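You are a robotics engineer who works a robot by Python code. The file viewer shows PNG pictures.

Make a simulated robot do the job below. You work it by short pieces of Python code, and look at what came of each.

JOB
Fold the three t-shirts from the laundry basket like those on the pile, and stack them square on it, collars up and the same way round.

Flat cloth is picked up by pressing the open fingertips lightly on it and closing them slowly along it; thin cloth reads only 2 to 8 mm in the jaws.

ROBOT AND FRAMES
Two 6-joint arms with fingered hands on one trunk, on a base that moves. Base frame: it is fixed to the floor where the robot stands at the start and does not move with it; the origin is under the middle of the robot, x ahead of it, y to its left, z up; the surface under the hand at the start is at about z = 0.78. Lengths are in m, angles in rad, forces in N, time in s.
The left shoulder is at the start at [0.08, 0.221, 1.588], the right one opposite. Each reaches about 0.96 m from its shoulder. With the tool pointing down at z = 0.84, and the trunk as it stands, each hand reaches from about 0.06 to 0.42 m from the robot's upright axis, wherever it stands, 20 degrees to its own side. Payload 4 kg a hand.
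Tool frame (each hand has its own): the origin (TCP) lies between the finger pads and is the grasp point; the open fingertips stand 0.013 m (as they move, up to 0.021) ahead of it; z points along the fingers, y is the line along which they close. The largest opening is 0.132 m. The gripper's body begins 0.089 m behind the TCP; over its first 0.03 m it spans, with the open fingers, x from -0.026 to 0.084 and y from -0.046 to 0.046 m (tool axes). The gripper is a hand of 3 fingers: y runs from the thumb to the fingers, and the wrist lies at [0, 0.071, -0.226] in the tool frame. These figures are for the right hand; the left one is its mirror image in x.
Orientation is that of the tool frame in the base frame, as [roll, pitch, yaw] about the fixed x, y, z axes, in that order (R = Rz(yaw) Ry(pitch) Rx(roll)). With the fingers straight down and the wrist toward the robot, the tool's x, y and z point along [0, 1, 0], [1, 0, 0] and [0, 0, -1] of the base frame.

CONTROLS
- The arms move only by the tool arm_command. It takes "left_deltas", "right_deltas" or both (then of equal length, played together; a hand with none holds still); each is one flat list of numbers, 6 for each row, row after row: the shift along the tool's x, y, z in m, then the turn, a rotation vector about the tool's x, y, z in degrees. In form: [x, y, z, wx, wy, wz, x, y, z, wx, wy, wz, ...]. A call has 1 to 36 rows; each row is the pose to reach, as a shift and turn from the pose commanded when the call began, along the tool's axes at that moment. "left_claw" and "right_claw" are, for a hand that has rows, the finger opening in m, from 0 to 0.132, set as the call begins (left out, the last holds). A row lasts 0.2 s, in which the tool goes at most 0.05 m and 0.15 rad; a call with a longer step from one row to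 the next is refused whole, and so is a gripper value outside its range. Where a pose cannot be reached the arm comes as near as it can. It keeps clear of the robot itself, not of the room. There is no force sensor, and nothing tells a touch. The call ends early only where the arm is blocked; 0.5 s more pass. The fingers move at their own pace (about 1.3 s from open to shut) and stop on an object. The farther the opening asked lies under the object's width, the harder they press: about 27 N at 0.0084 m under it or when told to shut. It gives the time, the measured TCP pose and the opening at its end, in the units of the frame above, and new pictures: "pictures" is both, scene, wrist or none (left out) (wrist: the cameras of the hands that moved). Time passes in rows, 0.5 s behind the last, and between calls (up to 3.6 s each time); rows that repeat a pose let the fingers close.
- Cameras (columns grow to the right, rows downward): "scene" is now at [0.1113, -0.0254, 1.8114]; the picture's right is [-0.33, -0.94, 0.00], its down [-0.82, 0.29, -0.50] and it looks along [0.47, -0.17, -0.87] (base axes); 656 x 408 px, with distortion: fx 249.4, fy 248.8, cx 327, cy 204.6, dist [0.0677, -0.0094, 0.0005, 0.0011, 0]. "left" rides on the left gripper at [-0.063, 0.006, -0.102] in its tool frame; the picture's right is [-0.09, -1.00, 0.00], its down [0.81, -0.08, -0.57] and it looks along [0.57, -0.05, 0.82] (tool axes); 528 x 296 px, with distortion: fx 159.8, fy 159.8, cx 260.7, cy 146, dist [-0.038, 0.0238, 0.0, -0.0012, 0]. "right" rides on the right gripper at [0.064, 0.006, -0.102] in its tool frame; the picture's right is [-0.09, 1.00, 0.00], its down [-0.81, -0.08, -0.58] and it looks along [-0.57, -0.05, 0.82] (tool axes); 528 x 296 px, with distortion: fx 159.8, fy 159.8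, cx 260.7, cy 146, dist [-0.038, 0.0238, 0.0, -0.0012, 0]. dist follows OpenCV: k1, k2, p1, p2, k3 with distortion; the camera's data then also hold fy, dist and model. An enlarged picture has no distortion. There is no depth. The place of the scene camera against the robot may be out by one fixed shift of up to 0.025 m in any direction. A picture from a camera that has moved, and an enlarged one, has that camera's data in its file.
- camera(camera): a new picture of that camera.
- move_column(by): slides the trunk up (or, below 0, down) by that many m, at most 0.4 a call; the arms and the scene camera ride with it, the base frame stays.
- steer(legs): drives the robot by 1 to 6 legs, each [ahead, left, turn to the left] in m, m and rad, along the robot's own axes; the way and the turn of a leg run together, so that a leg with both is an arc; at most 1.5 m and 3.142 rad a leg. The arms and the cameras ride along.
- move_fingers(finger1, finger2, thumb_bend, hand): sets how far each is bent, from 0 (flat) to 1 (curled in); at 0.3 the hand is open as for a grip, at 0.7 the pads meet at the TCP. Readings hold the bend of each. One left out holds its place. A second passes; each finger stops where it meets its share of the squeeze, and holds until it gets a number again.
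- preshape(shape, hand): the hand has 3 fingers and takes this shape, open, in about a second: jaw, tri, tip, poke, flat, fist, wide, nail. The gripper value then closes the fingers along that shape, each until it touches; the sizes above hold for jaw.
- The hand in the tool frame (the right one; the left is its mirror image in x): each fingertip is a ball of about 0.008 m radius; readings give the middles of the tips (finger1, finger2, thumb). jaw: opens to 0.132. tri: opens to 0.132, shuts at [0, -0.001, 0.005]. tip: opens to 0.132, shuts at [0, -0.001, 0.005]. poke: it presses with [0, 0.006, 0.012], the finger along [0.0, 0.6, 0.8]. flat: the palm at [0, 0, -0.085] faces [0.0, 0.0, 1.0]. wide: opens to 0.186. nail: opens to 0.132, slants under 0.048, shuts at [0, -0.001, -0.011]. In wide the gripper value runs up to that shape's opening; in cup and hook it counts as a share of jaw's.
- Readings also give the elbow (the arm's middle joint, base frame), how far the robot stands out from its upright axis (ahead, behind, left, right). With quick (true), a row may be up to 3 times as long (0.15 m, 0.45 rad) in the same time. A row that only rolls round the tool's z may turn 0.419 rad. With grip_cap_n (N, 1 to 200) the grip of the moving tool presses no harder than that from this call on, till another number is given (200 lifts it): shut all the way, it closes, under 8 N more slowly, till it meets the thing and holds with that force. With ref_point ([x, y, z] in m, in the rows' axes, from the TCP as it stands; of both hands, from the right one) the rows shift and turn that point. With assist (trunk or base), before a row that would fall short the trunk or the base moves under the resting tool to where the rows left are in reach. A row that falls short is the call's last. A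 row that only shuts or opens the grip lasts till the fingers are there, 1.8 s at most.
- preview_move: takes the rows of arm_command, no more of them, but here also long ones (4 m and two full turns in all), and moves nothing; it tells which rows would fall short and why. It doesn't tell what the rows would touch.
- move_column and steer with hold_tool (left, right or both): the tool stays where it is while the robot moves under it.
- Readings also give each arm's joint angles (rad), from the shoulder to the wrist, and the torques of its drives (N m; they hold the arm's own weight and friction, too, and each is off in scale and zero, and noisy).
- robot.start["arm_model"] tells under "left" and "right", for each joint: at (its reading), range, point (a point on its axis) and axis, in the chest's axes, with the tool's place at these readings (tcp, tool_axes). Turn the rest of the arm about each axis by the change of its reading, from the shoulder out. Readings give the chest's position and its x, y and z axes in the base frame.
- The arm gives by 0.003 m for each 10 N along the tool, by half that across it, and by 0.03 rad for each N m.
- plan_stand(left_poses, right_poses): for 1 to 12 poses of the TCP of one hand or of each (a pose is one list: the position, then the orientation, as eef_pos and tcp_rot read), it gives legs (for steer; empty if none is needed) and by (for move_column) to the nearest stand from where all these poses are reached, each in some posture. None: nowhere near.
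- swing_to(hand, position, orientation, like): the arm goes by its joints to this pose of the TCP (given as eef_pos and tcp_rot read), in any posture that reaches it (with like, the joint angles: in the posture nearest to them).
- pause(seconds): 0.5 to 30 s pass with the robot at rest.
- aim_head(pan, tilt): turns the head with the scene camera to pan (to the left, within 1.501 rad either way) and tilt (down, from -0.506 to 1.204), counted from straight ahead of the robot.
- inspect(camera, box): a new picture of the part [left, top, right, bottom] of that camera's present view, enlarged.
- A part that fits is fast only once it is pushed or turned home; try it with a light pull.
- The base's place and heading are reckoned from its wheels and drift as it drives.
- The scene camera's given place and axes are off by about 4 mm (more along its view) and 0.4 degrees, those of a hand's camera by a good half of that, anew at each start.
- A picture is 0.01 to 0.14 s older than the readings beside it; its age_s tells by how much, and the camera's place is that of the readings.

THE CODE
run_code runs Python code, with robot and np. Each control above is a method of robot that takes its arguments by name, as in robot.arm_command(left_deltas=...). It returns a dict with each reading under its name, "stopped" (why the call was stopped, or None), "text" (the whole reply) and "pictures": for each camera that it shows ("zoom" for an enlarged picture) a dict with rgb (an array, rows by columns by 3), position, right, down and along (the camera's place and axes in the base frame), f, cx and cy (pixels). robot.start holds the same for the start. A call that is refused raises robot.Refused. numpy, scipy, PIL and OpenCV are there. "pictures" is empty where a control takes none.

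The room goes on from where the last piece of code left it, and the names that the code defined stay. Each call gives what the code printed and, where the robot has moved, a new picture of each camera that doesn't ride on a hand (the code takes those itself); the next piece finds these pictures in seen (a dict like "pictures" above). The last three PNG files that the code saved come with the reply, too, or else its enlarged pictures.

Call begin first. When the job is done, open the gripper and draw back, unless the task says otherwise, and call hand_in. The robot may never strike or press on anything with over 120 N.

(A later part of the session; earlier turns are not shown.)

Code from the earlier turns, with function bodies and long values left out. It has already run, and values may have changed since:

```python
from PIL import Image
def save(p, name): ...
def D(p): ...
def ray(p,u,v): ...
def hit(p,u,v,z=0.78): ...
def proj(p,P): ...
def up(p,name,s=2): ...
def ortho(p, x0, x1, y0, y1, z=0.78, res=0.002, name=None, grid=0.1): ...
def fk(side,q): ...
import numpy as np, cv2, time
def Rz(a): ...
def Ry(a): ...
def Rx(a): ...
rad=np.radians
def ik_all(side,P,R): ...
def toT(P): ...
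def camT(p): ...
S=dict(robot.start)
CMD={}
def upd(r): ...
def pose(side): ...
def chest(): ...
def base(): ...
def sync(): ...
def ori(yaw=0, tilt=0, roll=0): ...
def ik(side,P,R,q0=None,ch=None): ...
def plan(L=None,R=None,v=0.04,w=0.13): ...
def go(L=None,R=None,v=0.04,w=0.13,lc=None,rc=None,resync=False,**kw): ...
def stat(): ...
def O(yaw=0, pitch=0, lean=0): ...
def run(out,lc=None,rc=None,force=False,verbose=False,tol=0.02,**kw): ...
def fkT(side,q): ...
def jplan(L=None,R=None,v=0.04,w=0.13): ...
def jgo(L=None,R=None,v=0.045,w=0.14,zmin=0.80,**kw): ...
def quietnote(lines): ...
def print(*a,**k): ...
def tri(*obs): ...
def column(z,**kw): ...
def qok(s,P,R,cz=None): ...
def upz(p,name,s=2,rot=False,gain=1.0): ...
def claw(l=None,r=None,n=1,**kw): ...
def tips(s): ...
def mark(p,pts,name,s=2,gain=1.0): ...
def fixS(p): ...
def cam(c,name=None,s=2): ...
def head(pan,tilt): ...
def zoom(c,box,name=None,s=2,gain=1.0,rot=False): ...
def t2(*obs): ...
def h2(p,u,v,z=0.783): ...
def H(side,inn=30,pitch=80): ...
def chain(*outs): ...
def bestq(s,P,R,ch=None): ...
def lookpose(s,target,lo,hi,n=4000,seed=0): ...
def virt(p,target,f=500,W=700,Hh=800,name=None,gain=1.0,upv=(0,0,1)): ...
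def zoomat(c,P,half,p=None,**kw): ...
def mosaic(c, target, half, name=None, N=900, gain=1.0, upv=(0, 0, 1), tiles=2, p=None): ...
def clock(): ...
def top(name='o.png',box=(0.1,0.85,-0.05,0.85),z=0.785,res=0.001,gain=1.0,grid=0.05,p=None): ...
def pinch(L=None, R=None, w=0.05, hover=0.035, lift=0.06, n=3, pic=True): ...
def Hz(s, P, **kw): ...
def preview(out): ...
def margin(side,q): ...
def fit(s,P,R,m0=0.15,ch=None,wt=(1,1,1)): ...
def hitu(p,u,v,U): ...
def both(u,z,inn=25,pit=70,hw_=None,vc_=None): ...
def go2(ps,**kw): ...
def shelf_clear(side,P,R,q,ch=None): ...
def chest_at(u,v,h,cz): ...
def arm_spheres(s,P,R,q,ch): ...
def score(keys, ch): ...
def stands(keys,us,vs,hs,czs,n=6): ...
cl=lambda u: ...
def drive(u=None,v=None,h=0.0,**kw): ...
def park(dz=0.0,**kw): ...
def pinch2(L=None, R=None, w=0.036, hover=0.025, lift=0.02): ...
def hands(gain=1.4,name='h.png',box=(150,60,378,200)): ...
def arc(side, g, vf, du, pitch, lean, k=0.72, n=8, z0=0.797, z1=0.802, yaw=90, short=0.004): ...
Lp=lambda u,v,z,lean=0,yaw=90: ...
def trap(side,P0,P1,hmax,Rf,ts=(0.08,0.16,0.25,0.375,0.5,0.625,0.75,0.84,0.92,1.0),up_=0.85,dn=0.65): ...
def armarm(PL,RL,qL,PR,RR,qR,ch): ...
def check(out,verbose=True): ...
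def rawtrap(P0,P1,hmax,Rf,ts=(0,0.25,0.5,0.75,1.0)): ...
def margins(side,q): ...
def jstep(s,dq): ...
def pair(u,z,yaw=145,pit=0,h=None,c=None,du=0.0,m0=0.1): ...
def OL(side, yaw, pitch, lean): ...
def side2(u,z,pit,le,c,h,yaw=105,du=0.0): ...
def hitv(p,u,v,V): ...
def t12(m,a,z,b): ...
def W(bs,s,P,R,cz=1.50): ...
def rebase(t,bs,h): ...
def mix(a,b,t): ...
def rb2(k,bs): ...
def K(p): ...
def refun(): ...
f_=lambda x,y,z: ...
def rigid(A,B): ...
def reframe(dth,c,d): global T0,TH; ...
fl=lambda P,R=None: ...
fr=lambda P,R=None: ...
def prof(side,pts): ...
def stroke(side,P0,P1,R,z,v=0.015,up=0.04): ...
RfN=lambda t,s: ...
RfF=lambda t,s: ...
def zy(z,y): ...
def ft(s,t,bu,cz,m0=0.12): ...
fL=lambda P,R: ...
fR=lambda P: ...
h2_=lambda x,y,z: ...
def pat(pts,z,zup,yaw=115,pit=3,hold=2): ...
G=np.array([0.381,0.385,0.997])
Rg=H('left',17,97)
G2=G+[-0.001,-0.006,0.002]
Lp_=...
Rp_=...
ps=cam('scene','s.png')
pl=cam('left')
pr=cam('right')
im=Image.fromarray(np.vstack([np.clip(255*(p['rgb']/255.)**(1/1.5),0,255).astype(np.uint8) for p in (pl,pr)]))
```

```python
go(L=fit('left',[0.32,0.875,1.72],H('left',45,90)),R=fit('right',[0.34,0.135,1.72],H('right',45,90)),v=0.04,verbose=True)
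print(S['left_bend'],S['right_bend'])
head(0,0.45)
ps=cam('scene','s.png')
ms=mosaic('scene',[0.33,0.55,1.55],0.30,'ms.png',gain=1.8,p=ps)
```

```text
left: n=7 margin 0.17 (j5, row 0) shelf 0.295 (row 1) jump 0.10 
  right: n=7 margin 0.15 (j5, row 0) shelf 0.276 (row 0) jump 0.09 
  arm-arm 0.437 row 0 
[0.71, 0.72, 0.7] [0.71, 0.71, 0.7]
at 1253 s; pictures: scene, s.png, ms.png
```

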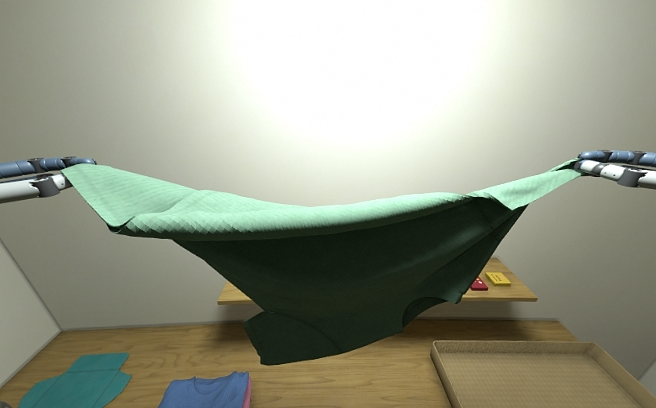

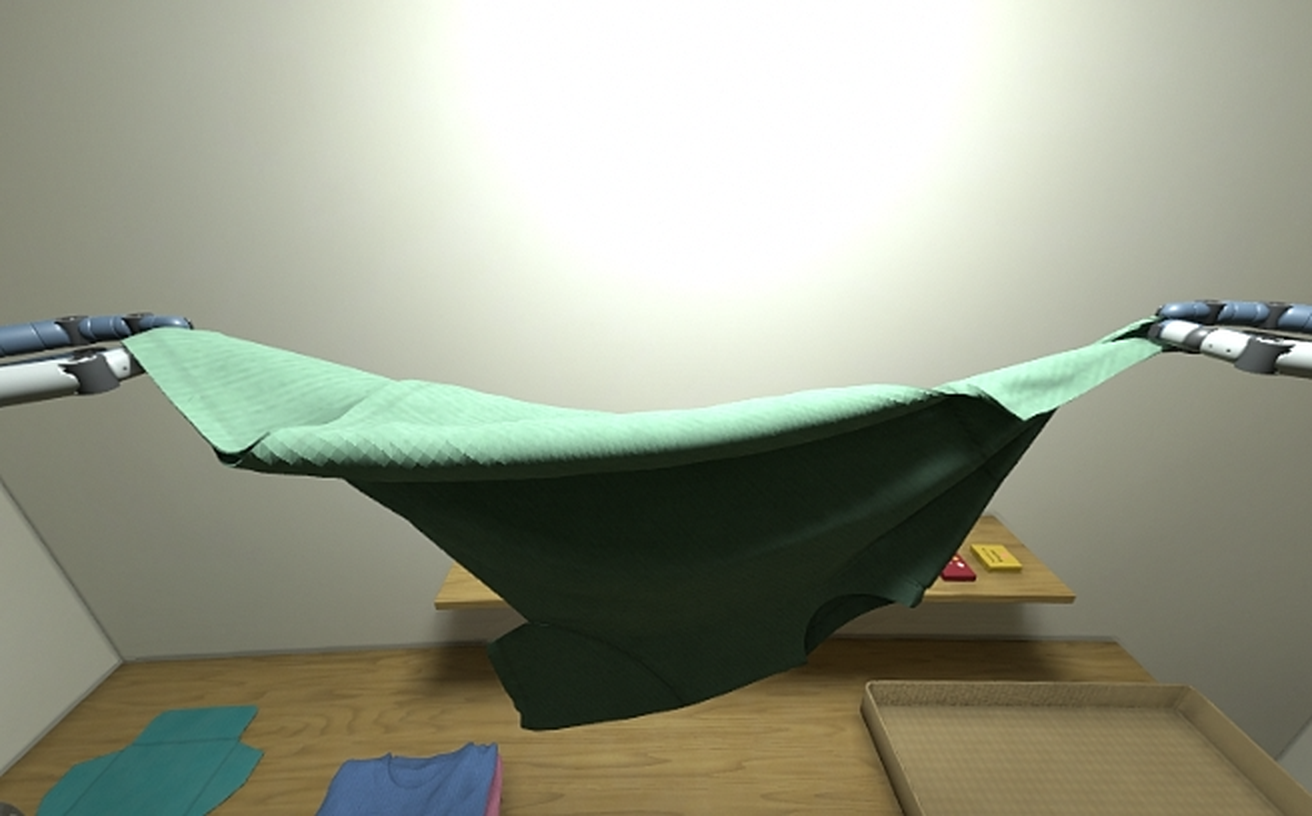

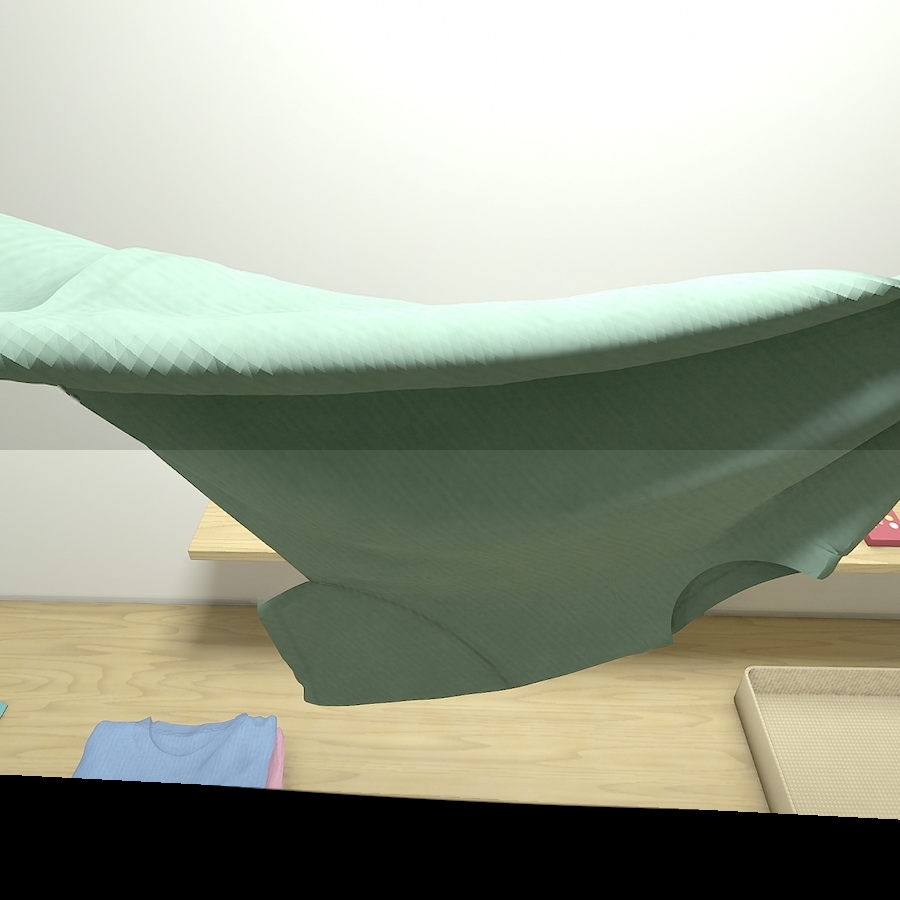

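```python
z=zoom('left',(260,110,480,290),'a.png',gain=1.9)
z=zoom('scene',(90,170,270,290),'b.png',gain=2.2)
z=zoom('right',(0,90,260,290),'c.png',gain=1.9)
```

```text
at 1253 s; pictures: a.png, b.png, c.png
```

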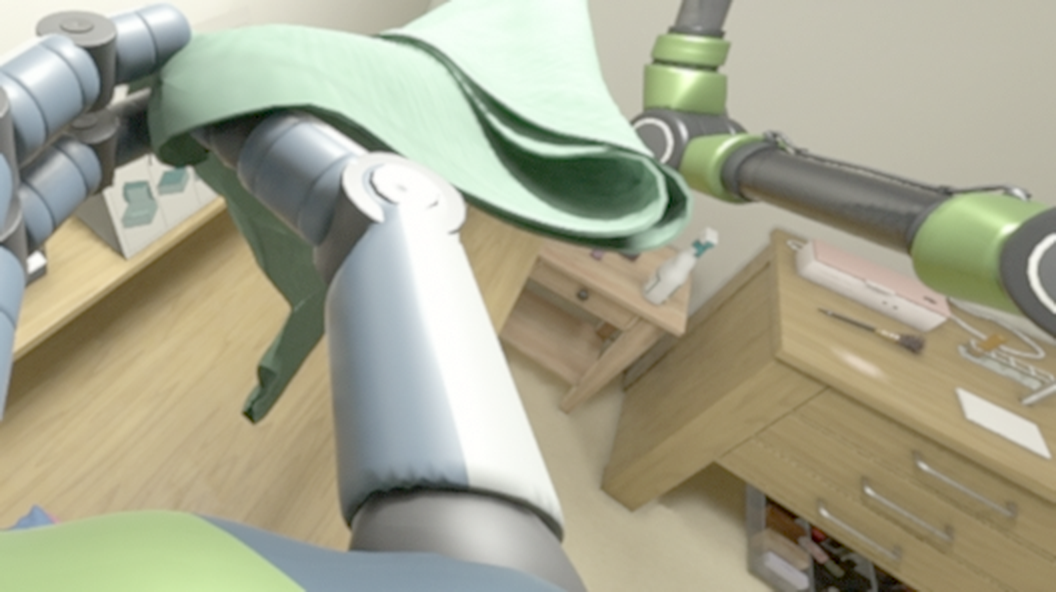

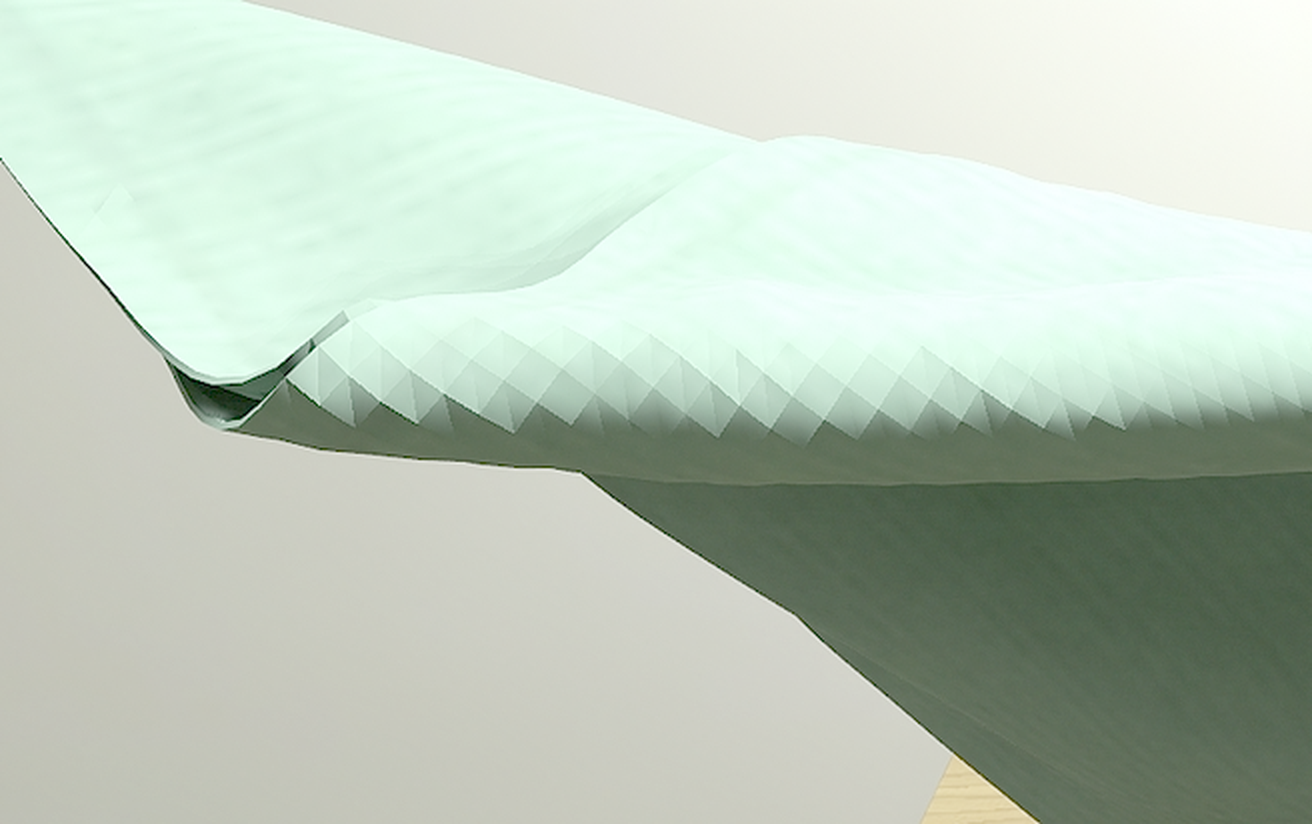

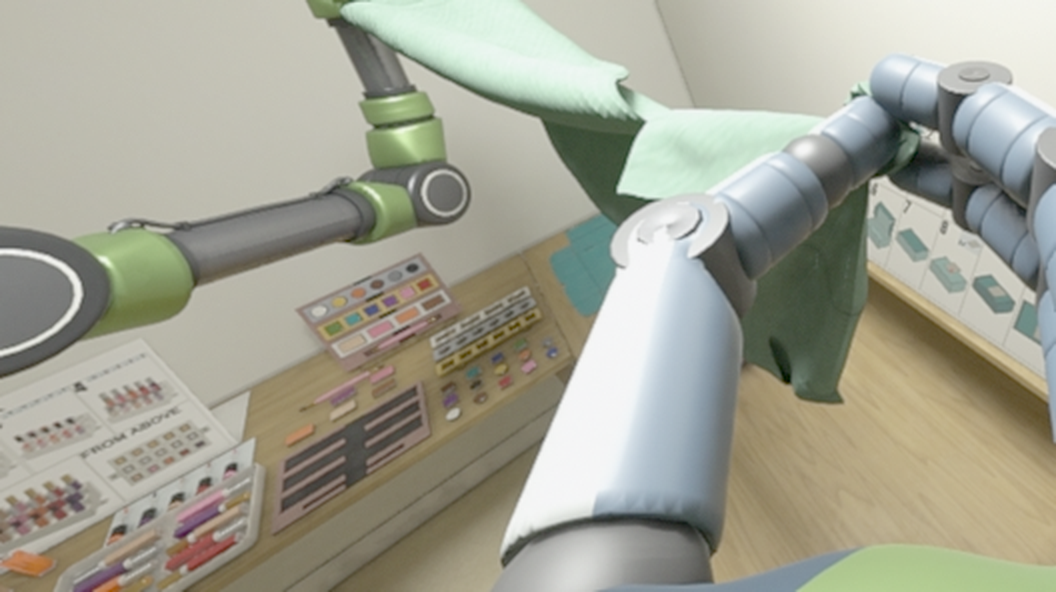

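```python
(PL,RL),(PR,RR)=CMD['left'],CMD['right']
seq=[(-0.04,0.03),(0.06,-0.07),(0.08,-0.07),(-0.02,0.04),(0.08,-0.07),(0.08,-0.07),(0.04,-0.03),(0,0)]
out={'left':[(PL+[a,0,b_],RL) for a,b_ in seq],'right':[(PR+[a,0,b_],RR) for a,b_ in seq]}
print(check(out))
seq=[(-0.03,0.03),(0.05,-0.06),(0.06,-0.07),(-0.02,0.03),(0.06,-0.07),(0.06,-0.07),(0.03,-0.03),(0,0)]
out={'left':[(PL+[a,0,b_],RL) for a,b_ in seq],'right':[(PR+[a,0,b_],RR) for a,b_ in seq]}
run(out,quick=True)
print(S['left_bend'],S['right_bend'])
ps=cam('scene','s.png')
```

```text
left: n=8 margin 0.14 (j5, row 2) shelf 0.251 (row 2) jump 0.29 
  right: n=8 margin 0.09 (j5, row 2) shelf 0.235 (row 2) jump 0.30 
  arm-arm 0.485 row 2 
True
[0.71, 0.72, 0.7] [0.71, 0.71, 0.7]
at 1255 s; pictures: scene, s.png
```

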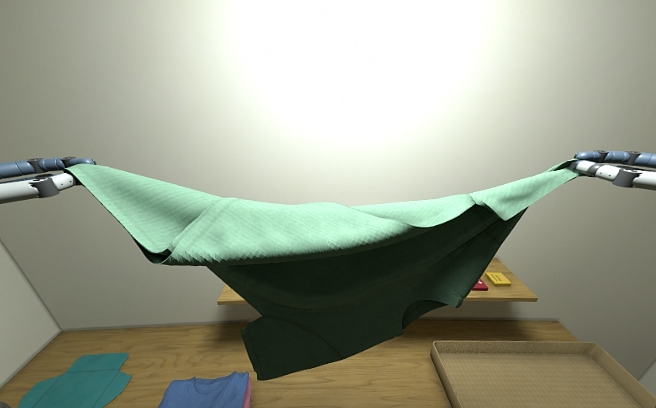

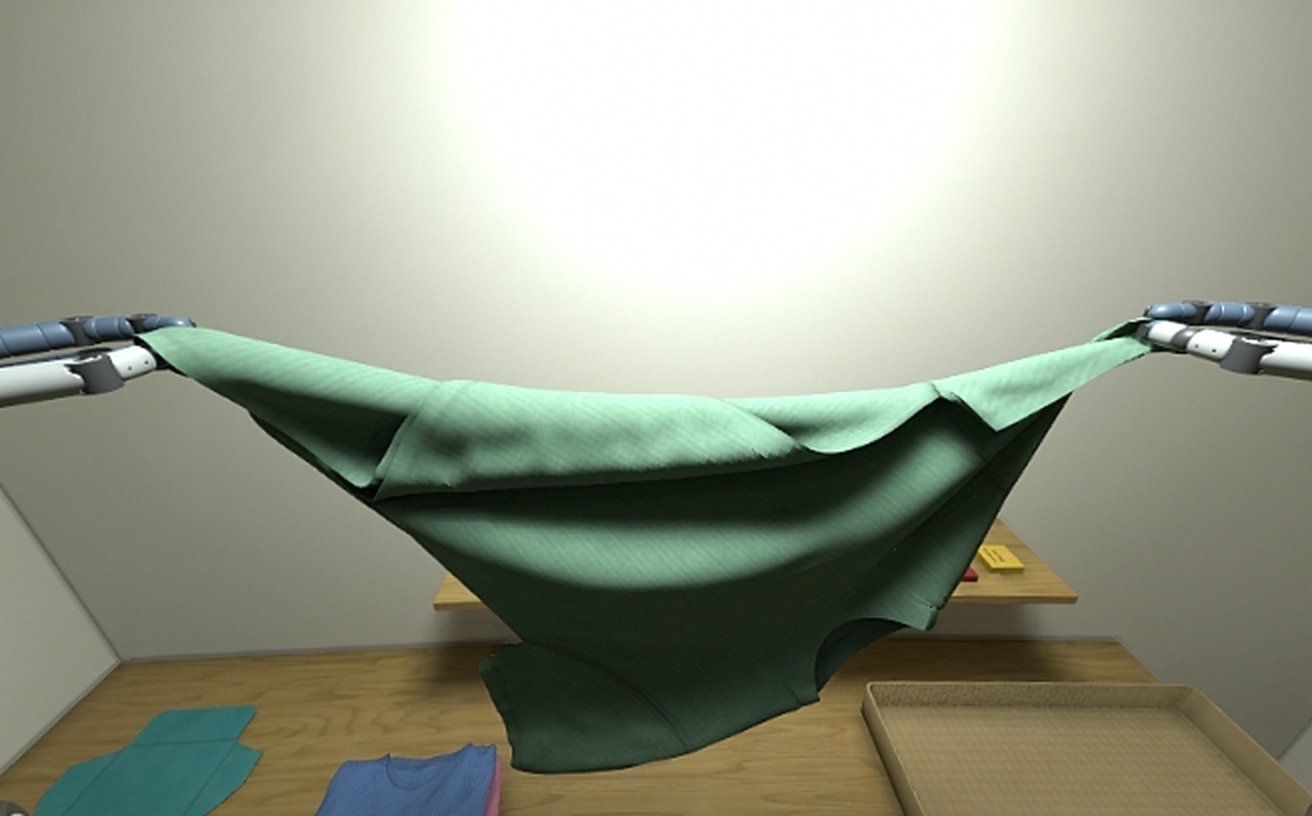

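```python
seq=[(-0.05,0.04),(-0.08,0.06),(-0.02,-0.05),(0.04,-0.16),(0.06,-0.20),(0.0,-0.08),(-0.06,0.04),(-0.08,0.06),(-0.02,-0.05),(0.04,-0.16),(0.06,-0.20),(0.03,-0.1),(0,0),(0,0)]
out={'left':[(PL+[a,-0.005,b_],Ry(rad(-b_*-40))@RL) for a,b_ in seq],'right':[(PR+[a,0.005,b_],Ry(rad(-b_*-40))@RR) for a,b_ in seq]}
run(out,quick=True,verbose=True)
print(S['left_bend'],S['right_bend'])
upd(robot.pause(seconds=0.5))
ps=cam('scene','s.png')
```

```text
left: n=14 margin 0.02 (j5, row 4) shelf 0.225 (row 4) jump 0.42 
  right: n=14 margin -0.02 (j5, row 4) shelf 0.205 (row 4) jump 0.41 BAD
Traceback (most recent call last):
  File "code286", line 3, in <module>
    run(out,quick=True,verbose=True)
    ~~~^^^^^^^^^^^^^^^^^^^^^^^^^^^^^
  File "code9", line 3, in run
    if not check(out,verbose) and not force: raise RuntimeError('path check failed')
                                             ^^^^^^^^^^^^^^^^^^^^^^^^^^^^^^^^^^^^^^^
RuntimeError: path check failed
at 1255 s; pictures: none, as the robot has not moved
```

```python
out={'left':[(PL+[a,-0.005,b_],H('left',45+min(0,b_)*50,90+b_*30)) for a,b_ in seq],'right':[(PR+[a,0.005,b_],H('right',45+min(0,b_)*60,90+b_*30)) for a,b_ in seq]}
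run(out,quick=True,verbose=True)
print(S['left_bend'],S['right_bend'])
upd(robot.pause(seconds=0.5))
ps=cam('scene','s.png')
```

```text
left: n=14 margin 0.11 (j5, row 4) shelf 0.235 (row 4) jump 0.26 
  right: n=14 margin 0.10 (j5, row 4) shelf 0.217 (row 4) jump 0.28 
  arm-arm 0.453 row 4 
[0.71, 0.72, 0.7] [0.71, 0.71, 0.7]
at 1264 s; pictures: scene, s.png
```

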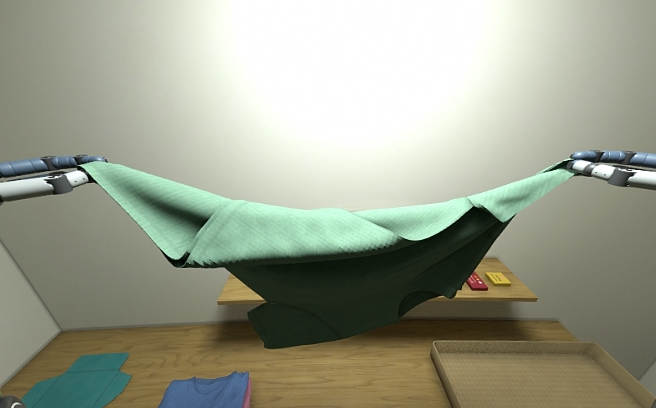

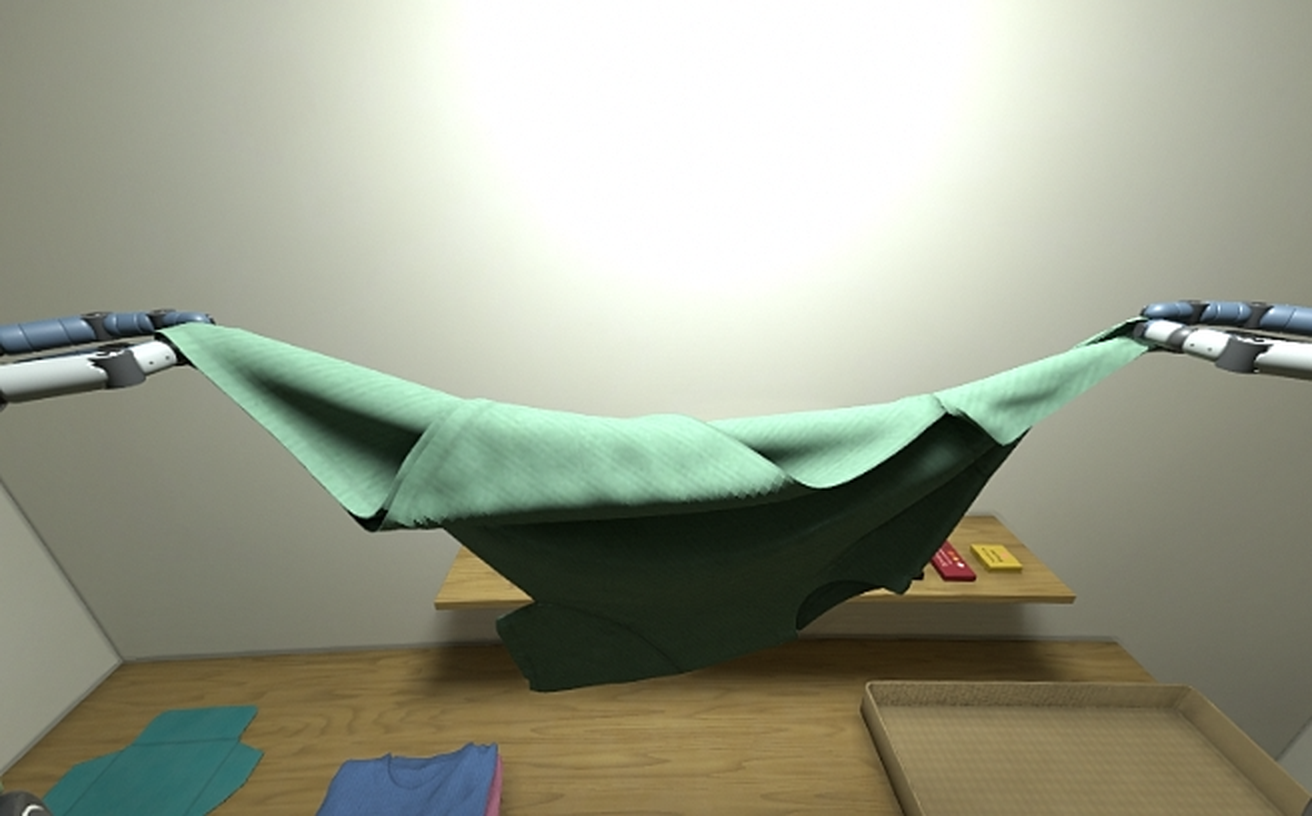

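```python
Lp_=[fit('left',[0.34,0.88,1.50],H('left',42,85)),fit('left',[0.35,0.78,1.25],H('left',40,80)),fit('left',[0.36,0.64,1.10],H('left',40,82)),fit('left',[0.37,0.50,1.045],H('left',35,85))]
Rp_=[fit('right',[0.35,0.20,1.74],H('right',50,90)),fit('right',[0.36,0.27,1.76],H('right',55,90)),fit('right',[0.36,0.36,1.76],H('right',60,90)),fit('right',[0.36,0.43,1.76],H('right',62,90))]
print([round(float(np.linalg.norm(a[0]-b_[0])),3) for a,b_ in zip(Lp_,Rp_)])
go(L=Lp_,R=Rp_,v=0.045,verbose=True)
head(0,0.8)
ps=cam('scene','s.png')
ms=mosaic('scene',[0.36,0.45,1.25],0.3,'ms.png',gain=1.6,p=ps)
```

```text
[0.721, 0.721, 0.717, 0.718]
  left: n=20 margin 0.09 (j5, row 7) shelf 0.153 (row 17) jump 0.13 
  right: n=20 margin 0.21 (j5, row 0) shelf 0.285 (row 19) jump 0.04 
  arm-arm 0.354 row 19
at 1274 s; pictures: scene, s.png, ms.png
```

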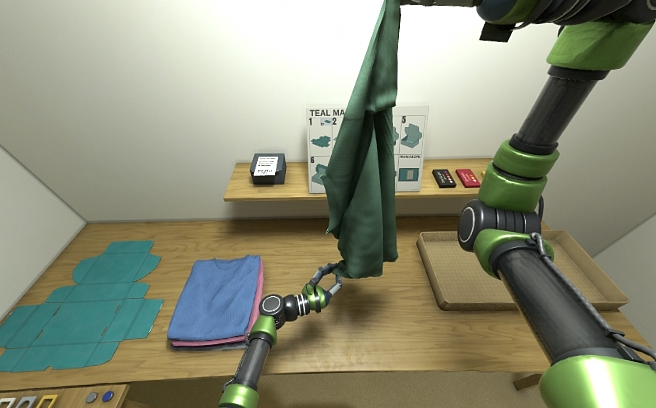

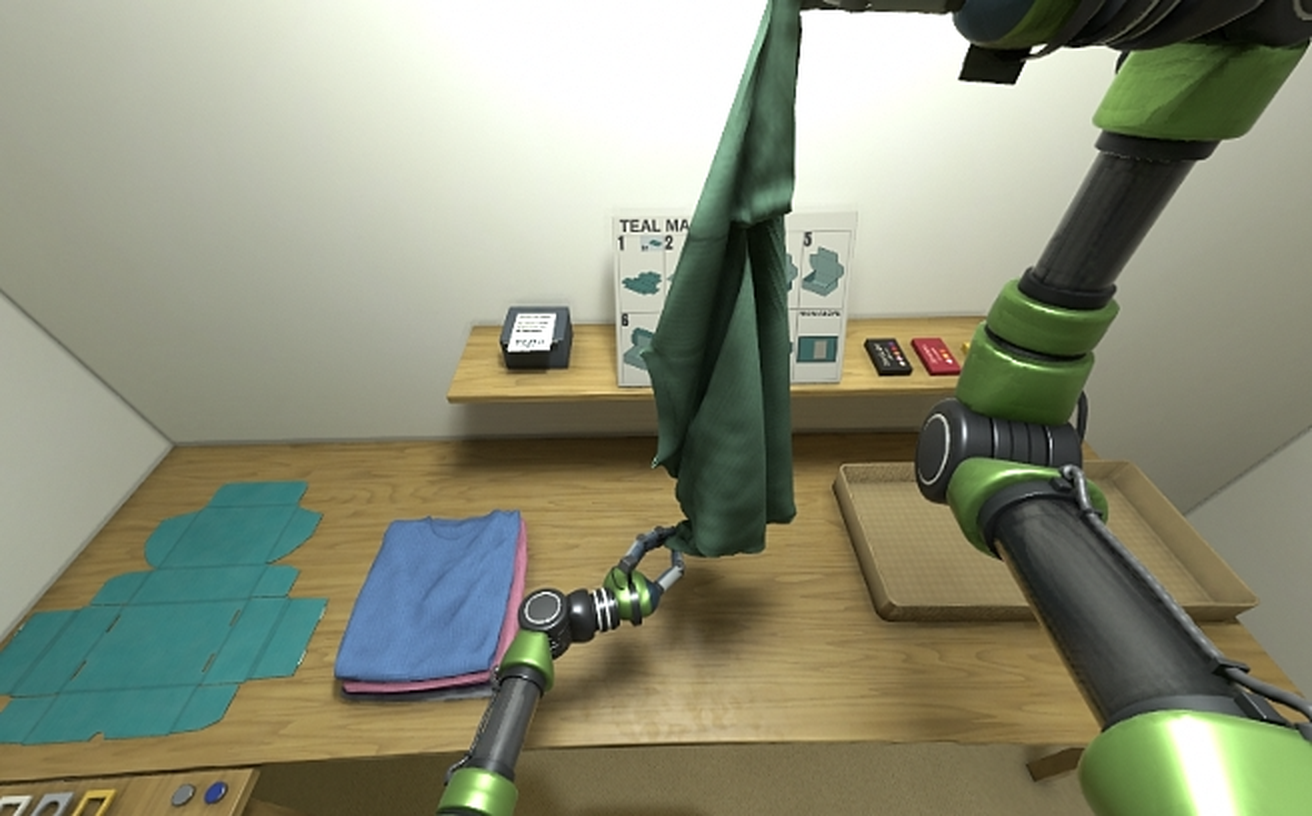

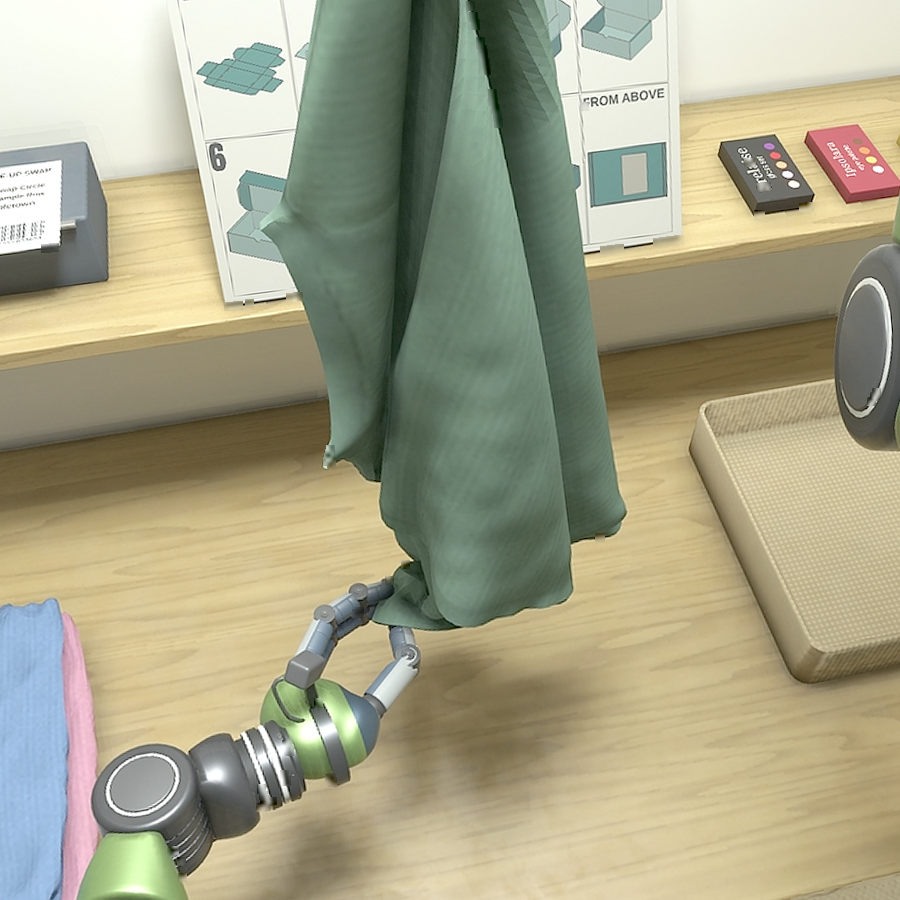

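```python
go(L=([0.37,0.47,1.02],CMD['left'][1]),v=0.03)
claw(l=0.09,n=3)
go(L=[([0.30,0.54,0.99],H('left',35,85)),([0.27,0.66,1.05],H('left',40,88)),([0.29,0.68,1.22],H('left',50,95))],verbose=True)
upd(robot.pause(seconds=0.5))
pl=cam('left','l.png')
m=mosaic('left',[0.38,0.47,1.20],0.16,'m.png',gain=1.6,p=pl)
ps=cam('scene')
ms=mosaic('scene',[0.38,0.47,1.2],0.2,'ms.png',gain=1.6,p=ps)
```

```text
left: n=12 margin -0.02 (j5, row 11) shelf 0.077 (row 3) jump 0.14 BAD
Traceback (most recent call last):
  File "code289", line 3, in <module>
    go(L=[([0.30,0.54,0.99],H('left',35,85)),([0.27,0.66,1.05],H('left',40,88)),([0.29,0.68,1.22],H('left',50,95))],verbose=True)
    ~~^^^^^^^^^^^^^^^^^^^^^^^^^^^^^^^^^^^^^^^^^^^^^^^^^^^^^^^^^^^^^^^^^^^^^^^^^^^^^^^^^^^^^^^^^^^^^^^^^^^^^^^^^^^^^^^^^^^^^^^^^^^
  File "code6", line 94, in go
    return run(plan(L,R,v,w),lc,rc,**kw)
  File "code9", line 3, in run
    if not check(out,verbose) and not force: raise RuntimeError('path check failed')
                                             ^^^^^^^^^^^^^^^^^^^^^^^^^^^^^^^^^^^^^^^
RuntimeError: path check failed
at 1277 s; pictures: scene
```

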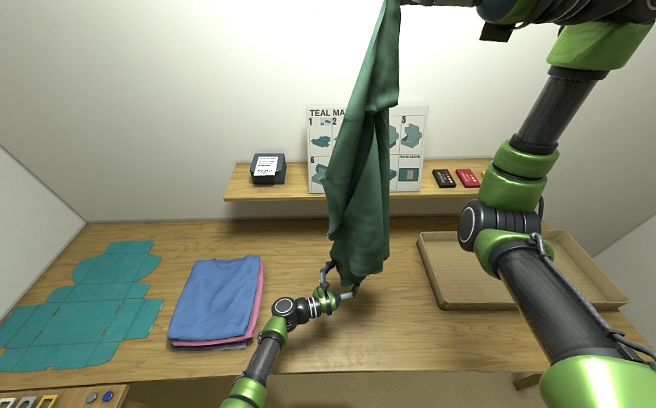

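```python
go(L=[fit('left',[0.30,0.53,0.985],H('left',35,85)),fit('left',[0.27,0.64,1.05],H('left',38,88)),fit('left',[0.29,0.63,1.21],H('left',42,95))],verbose=True)
upd(robot.pause(seconds=0.5))
pl=cam('left','l.png')
m=mosaic('left',[0.38,0.47,1.20],0.16,'m.png',gain=1.6,p=pl)
ps=cam('scene')
ms=mosaic('scene',[0.38,0.47,1.2],0.2,'ms.png',gain=1.6,p=ps)
```

```text
left: n=12 margin 0.19 (j2, row 8) shelf 0.073 (row 3) jump 0.13 
  arm-arm 0.371 row 0
at 1283 s; pictures: scene, l.png, m.png, ms.png
```

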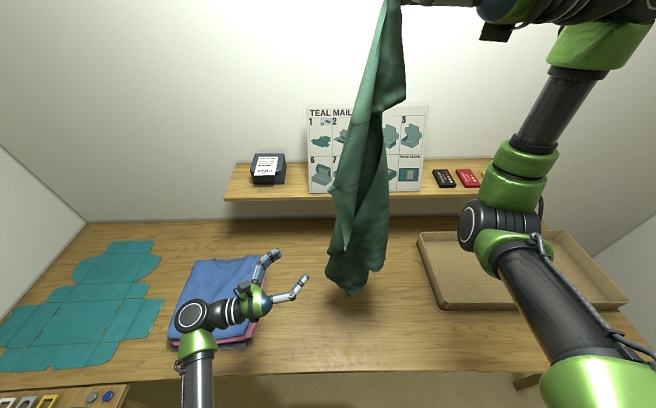

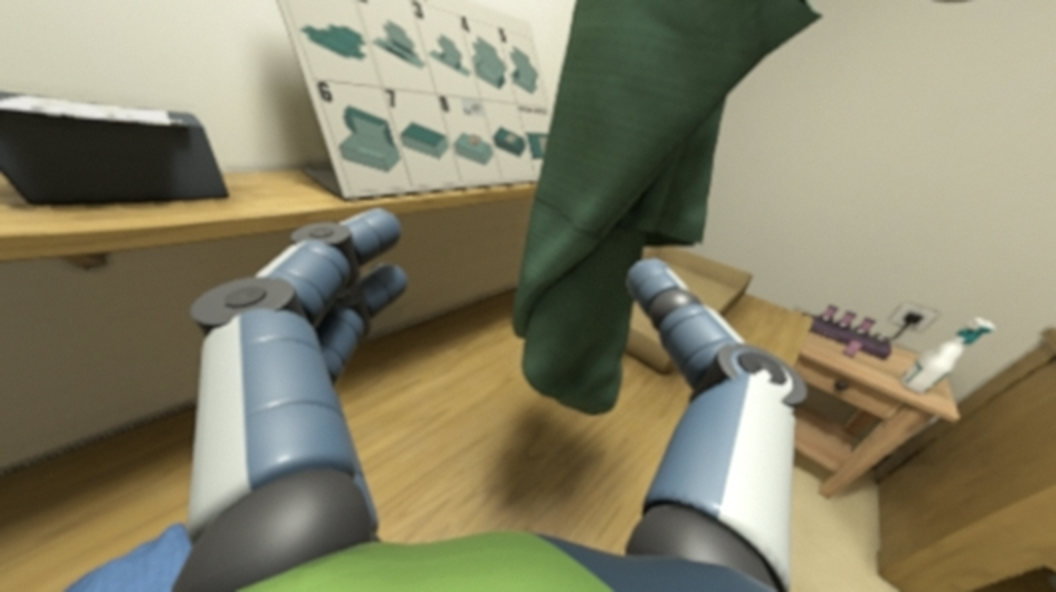

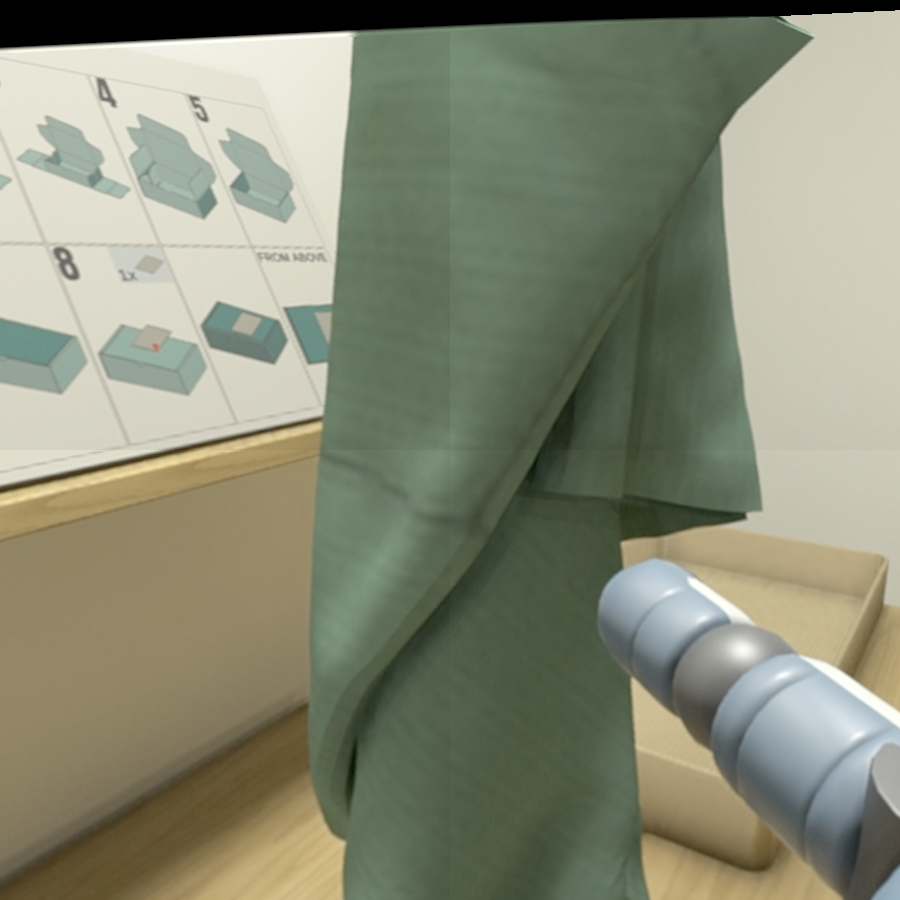

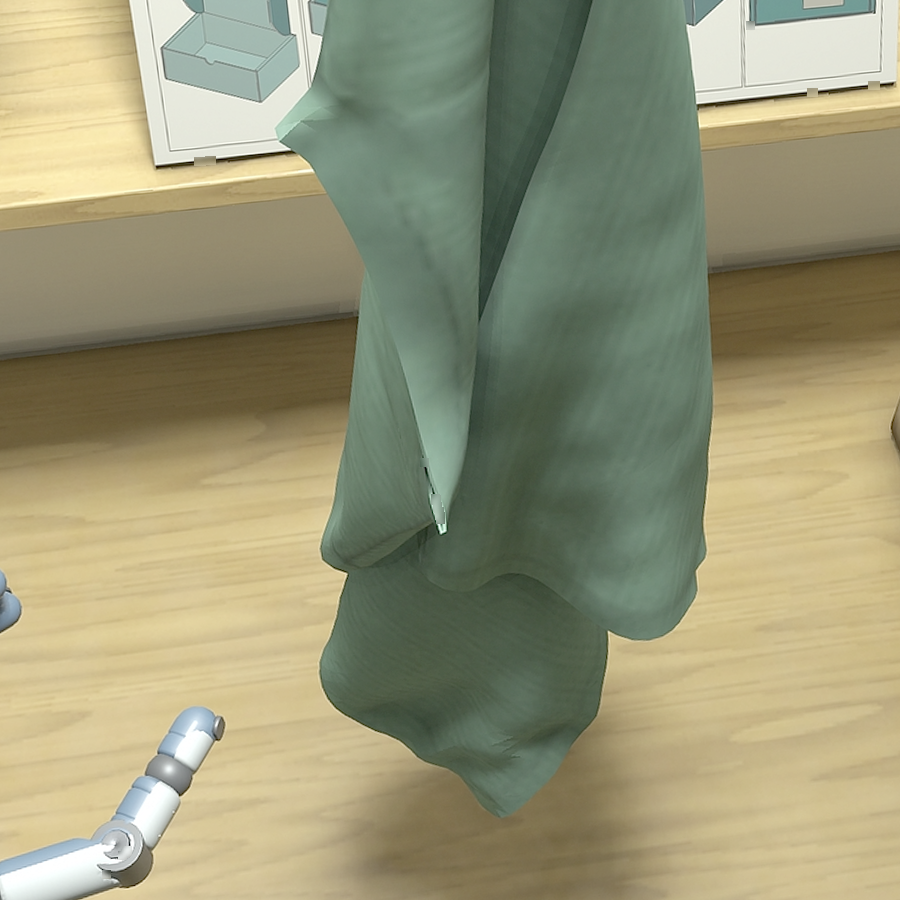

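```python
print('neck tip',tri((m,813,37),(ms,443,530)))
print('hem a',tri((m,530,490),(ms,425,562)))
print('hem b',tri((m,622,497),(ms,460,590)))
print('hem c',tri((m,761,510),(ms,650,638)))
m3,ms3=m,ms
zoomat('scene',[0.35,0.47,1.19],0.08,p=ps,name='a.png',gain=2.0)
zoomat('left',[0.35,0.47,1.19],0.08,p=pl,name='b.png',gain=2.0)
```

```text
neck tip (array([0.2631, 0.4894, 1.3151]), [0.001, 0.001])
hem a (array([0.3312, 0.4896, 1.1951]), [0.0045, 0.0045])
hem b (array([0.3108, 0.4757, 1.1952]), [0.0006, 0.0006])
hem c (array([0.2893, 0.3966, 1.1748]), [0.0016, 0.0016])
at 1283 s; pictures: a.png, b.png
```

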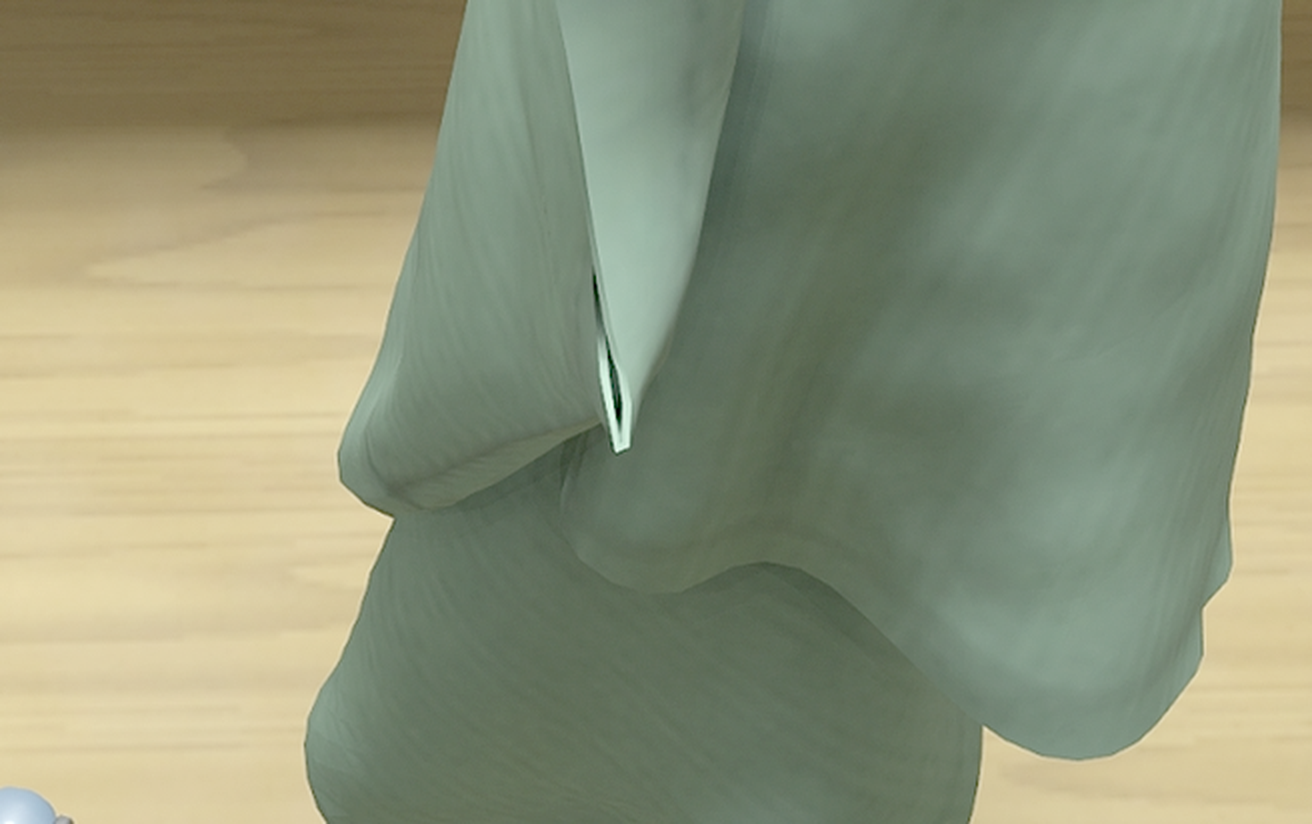

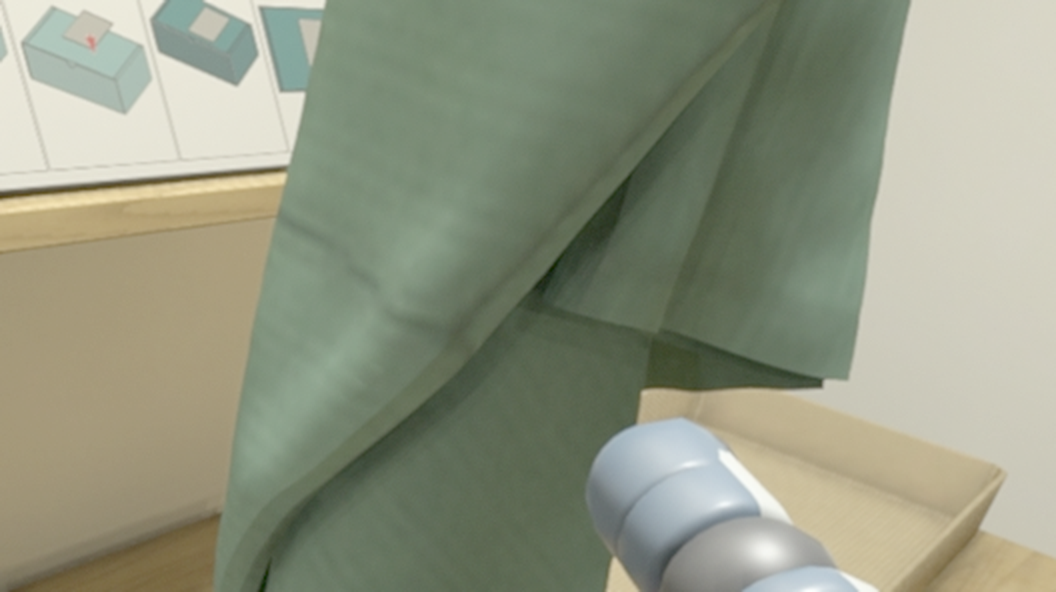

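```python
Pr,Rr=CMD['right']
for cz in (1.56,1.45,1.35):
    ch=chest_at(-0.19,0.52,0,cz)
    for dz in (0.0,0.12,0.25):
        mr=[round(float(bestq('right',Pr+[0,0,dz],H('right',62,p_),ch)[1]),2) for p_ in (90,105,120)]
        ml=[]
        for inn,pit in ((0,120),(20,120),(40,120),(0,140),(20,140),(40,140),(20,160)):
            q,mm=bestq('left',[0.32,0.48,1.21+dz],H('left',inn,pit),ch); ml.append((round(float(mm),2),None if q is None else round(float(q[6]),1)))
        print(cz,dz,mr,ml)
```

```text
1.56 0.0 [0.37, 0.54, 0.58] [(-0.11, -1.7), (0.36, -1.0), (0.43, -0.6), (0.04, -1.9), (0.41, -1.4), (0.42, -1.1), (0.3, -1.8)]
1.56 0.12 [0.4, 0.59, 0.71] [(0.15, -1.5), (0.35, -0.5), (0.4, -0.3), (0.16, -1.7), (0.43, -1.1), (0.52, -0.8), (0.42, -1.5)]
1.56 0.25 [0.38, 0.55, 0.7] [(0.28, 0.9), (0.28, 0.1), (0.38, 0.1), (0.44, -1.2), (0.46, -0.7), (0.56, -0.5), (0.52, -1.2)]
1.45 0.0 [0.4, 0.59, 0.7] [(0.1, -1.5), (0.35, -0.6), (0.4, -0.3), (0.15, -1.7), (0.43, -1.1), (0.53, -0.8), (0.42, -1.5)]
1.45 0.12 [0.39, 0.6, 0.75] [(0.32, 0.7), (0.32, 0.0), (0.42, 0.1), (0.43, -1.3), (0.45, -0.8), (0.55, -0.5), (0.5, -1.2)]
1.45 0.25 [-0.05, 0.22, 0.39] [(0.12, 1.1), (0.12, 0.7), (0.23, 0.5), (0.32, -0.1), (0.34, -0.2), (0.44, -0.1), (0.61, -0.9)]
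1.35 0.0 [0.4, 0.6, 0.78] [(0.36, 0.4), (0.36, -0.1), (0.46, -0.0), (0.39, -1.4), (0.44, -0.8), (0.53, -0.6), (0.48, -1.3)]
1.35 0.12 [0.11, 0.32, 0.48] [(0.16, 1.1), (0.15, 0.6), (0.26, 0.4), (0.36, -0.4), (0.38, -0.4), (0.48, -0.2), (0.63, -1.0)]
1.35 0.25 [-9.0, -9.0, 0.0] [(0.07, 1.2), (0.06, 1.0), (0.18, 0.9), (0.22, 0.6), (0.24, 0.3), (0.34, 0.2), (0.48, -0.6)]
at 1283 s; pictures: none, as the robot has not moved
```

```python
go(L=fit('left',[0.22,0.58,1.22],H('left',25,115)),R=(Pr+[0,0,0.12],Rr),v=0.03,verbose=True)
column(1.46,hold_tool='both')
go(L=([0.235,0.50,1.23],H('left',12,135)),verbose=True,lc=0.06)
upd(robot.pause(seconds=0.5))
pl=cam('left','l.png')
m=mosaic('left',[0.32,0.47,1.32],0.10,'m.png',gain=1.9,p=pl)
ps=cam('scene')
ms=mosaic('scene',[0.32,0.47,1.32],0.12,'ms.png',gain=1.8,p=ps)
```

```text
left: n=4 margin 0.04 (j2, row 1) shelf 0.212 (row 1) jump 0.23 
  right: n=4 margin 0.39 (j5, row 0) shelf 0.282 (row 0) jump 0.08 
  arm-arm 0.374 row 0 
  left: n=4 margin 0.26 (j2, row 0) shelf 0.230 (row 3) jump 0.26 
  arm-arm 0.319 row 3
at 1290 s; pictures: scene, l.png, m.png, ms.png
```

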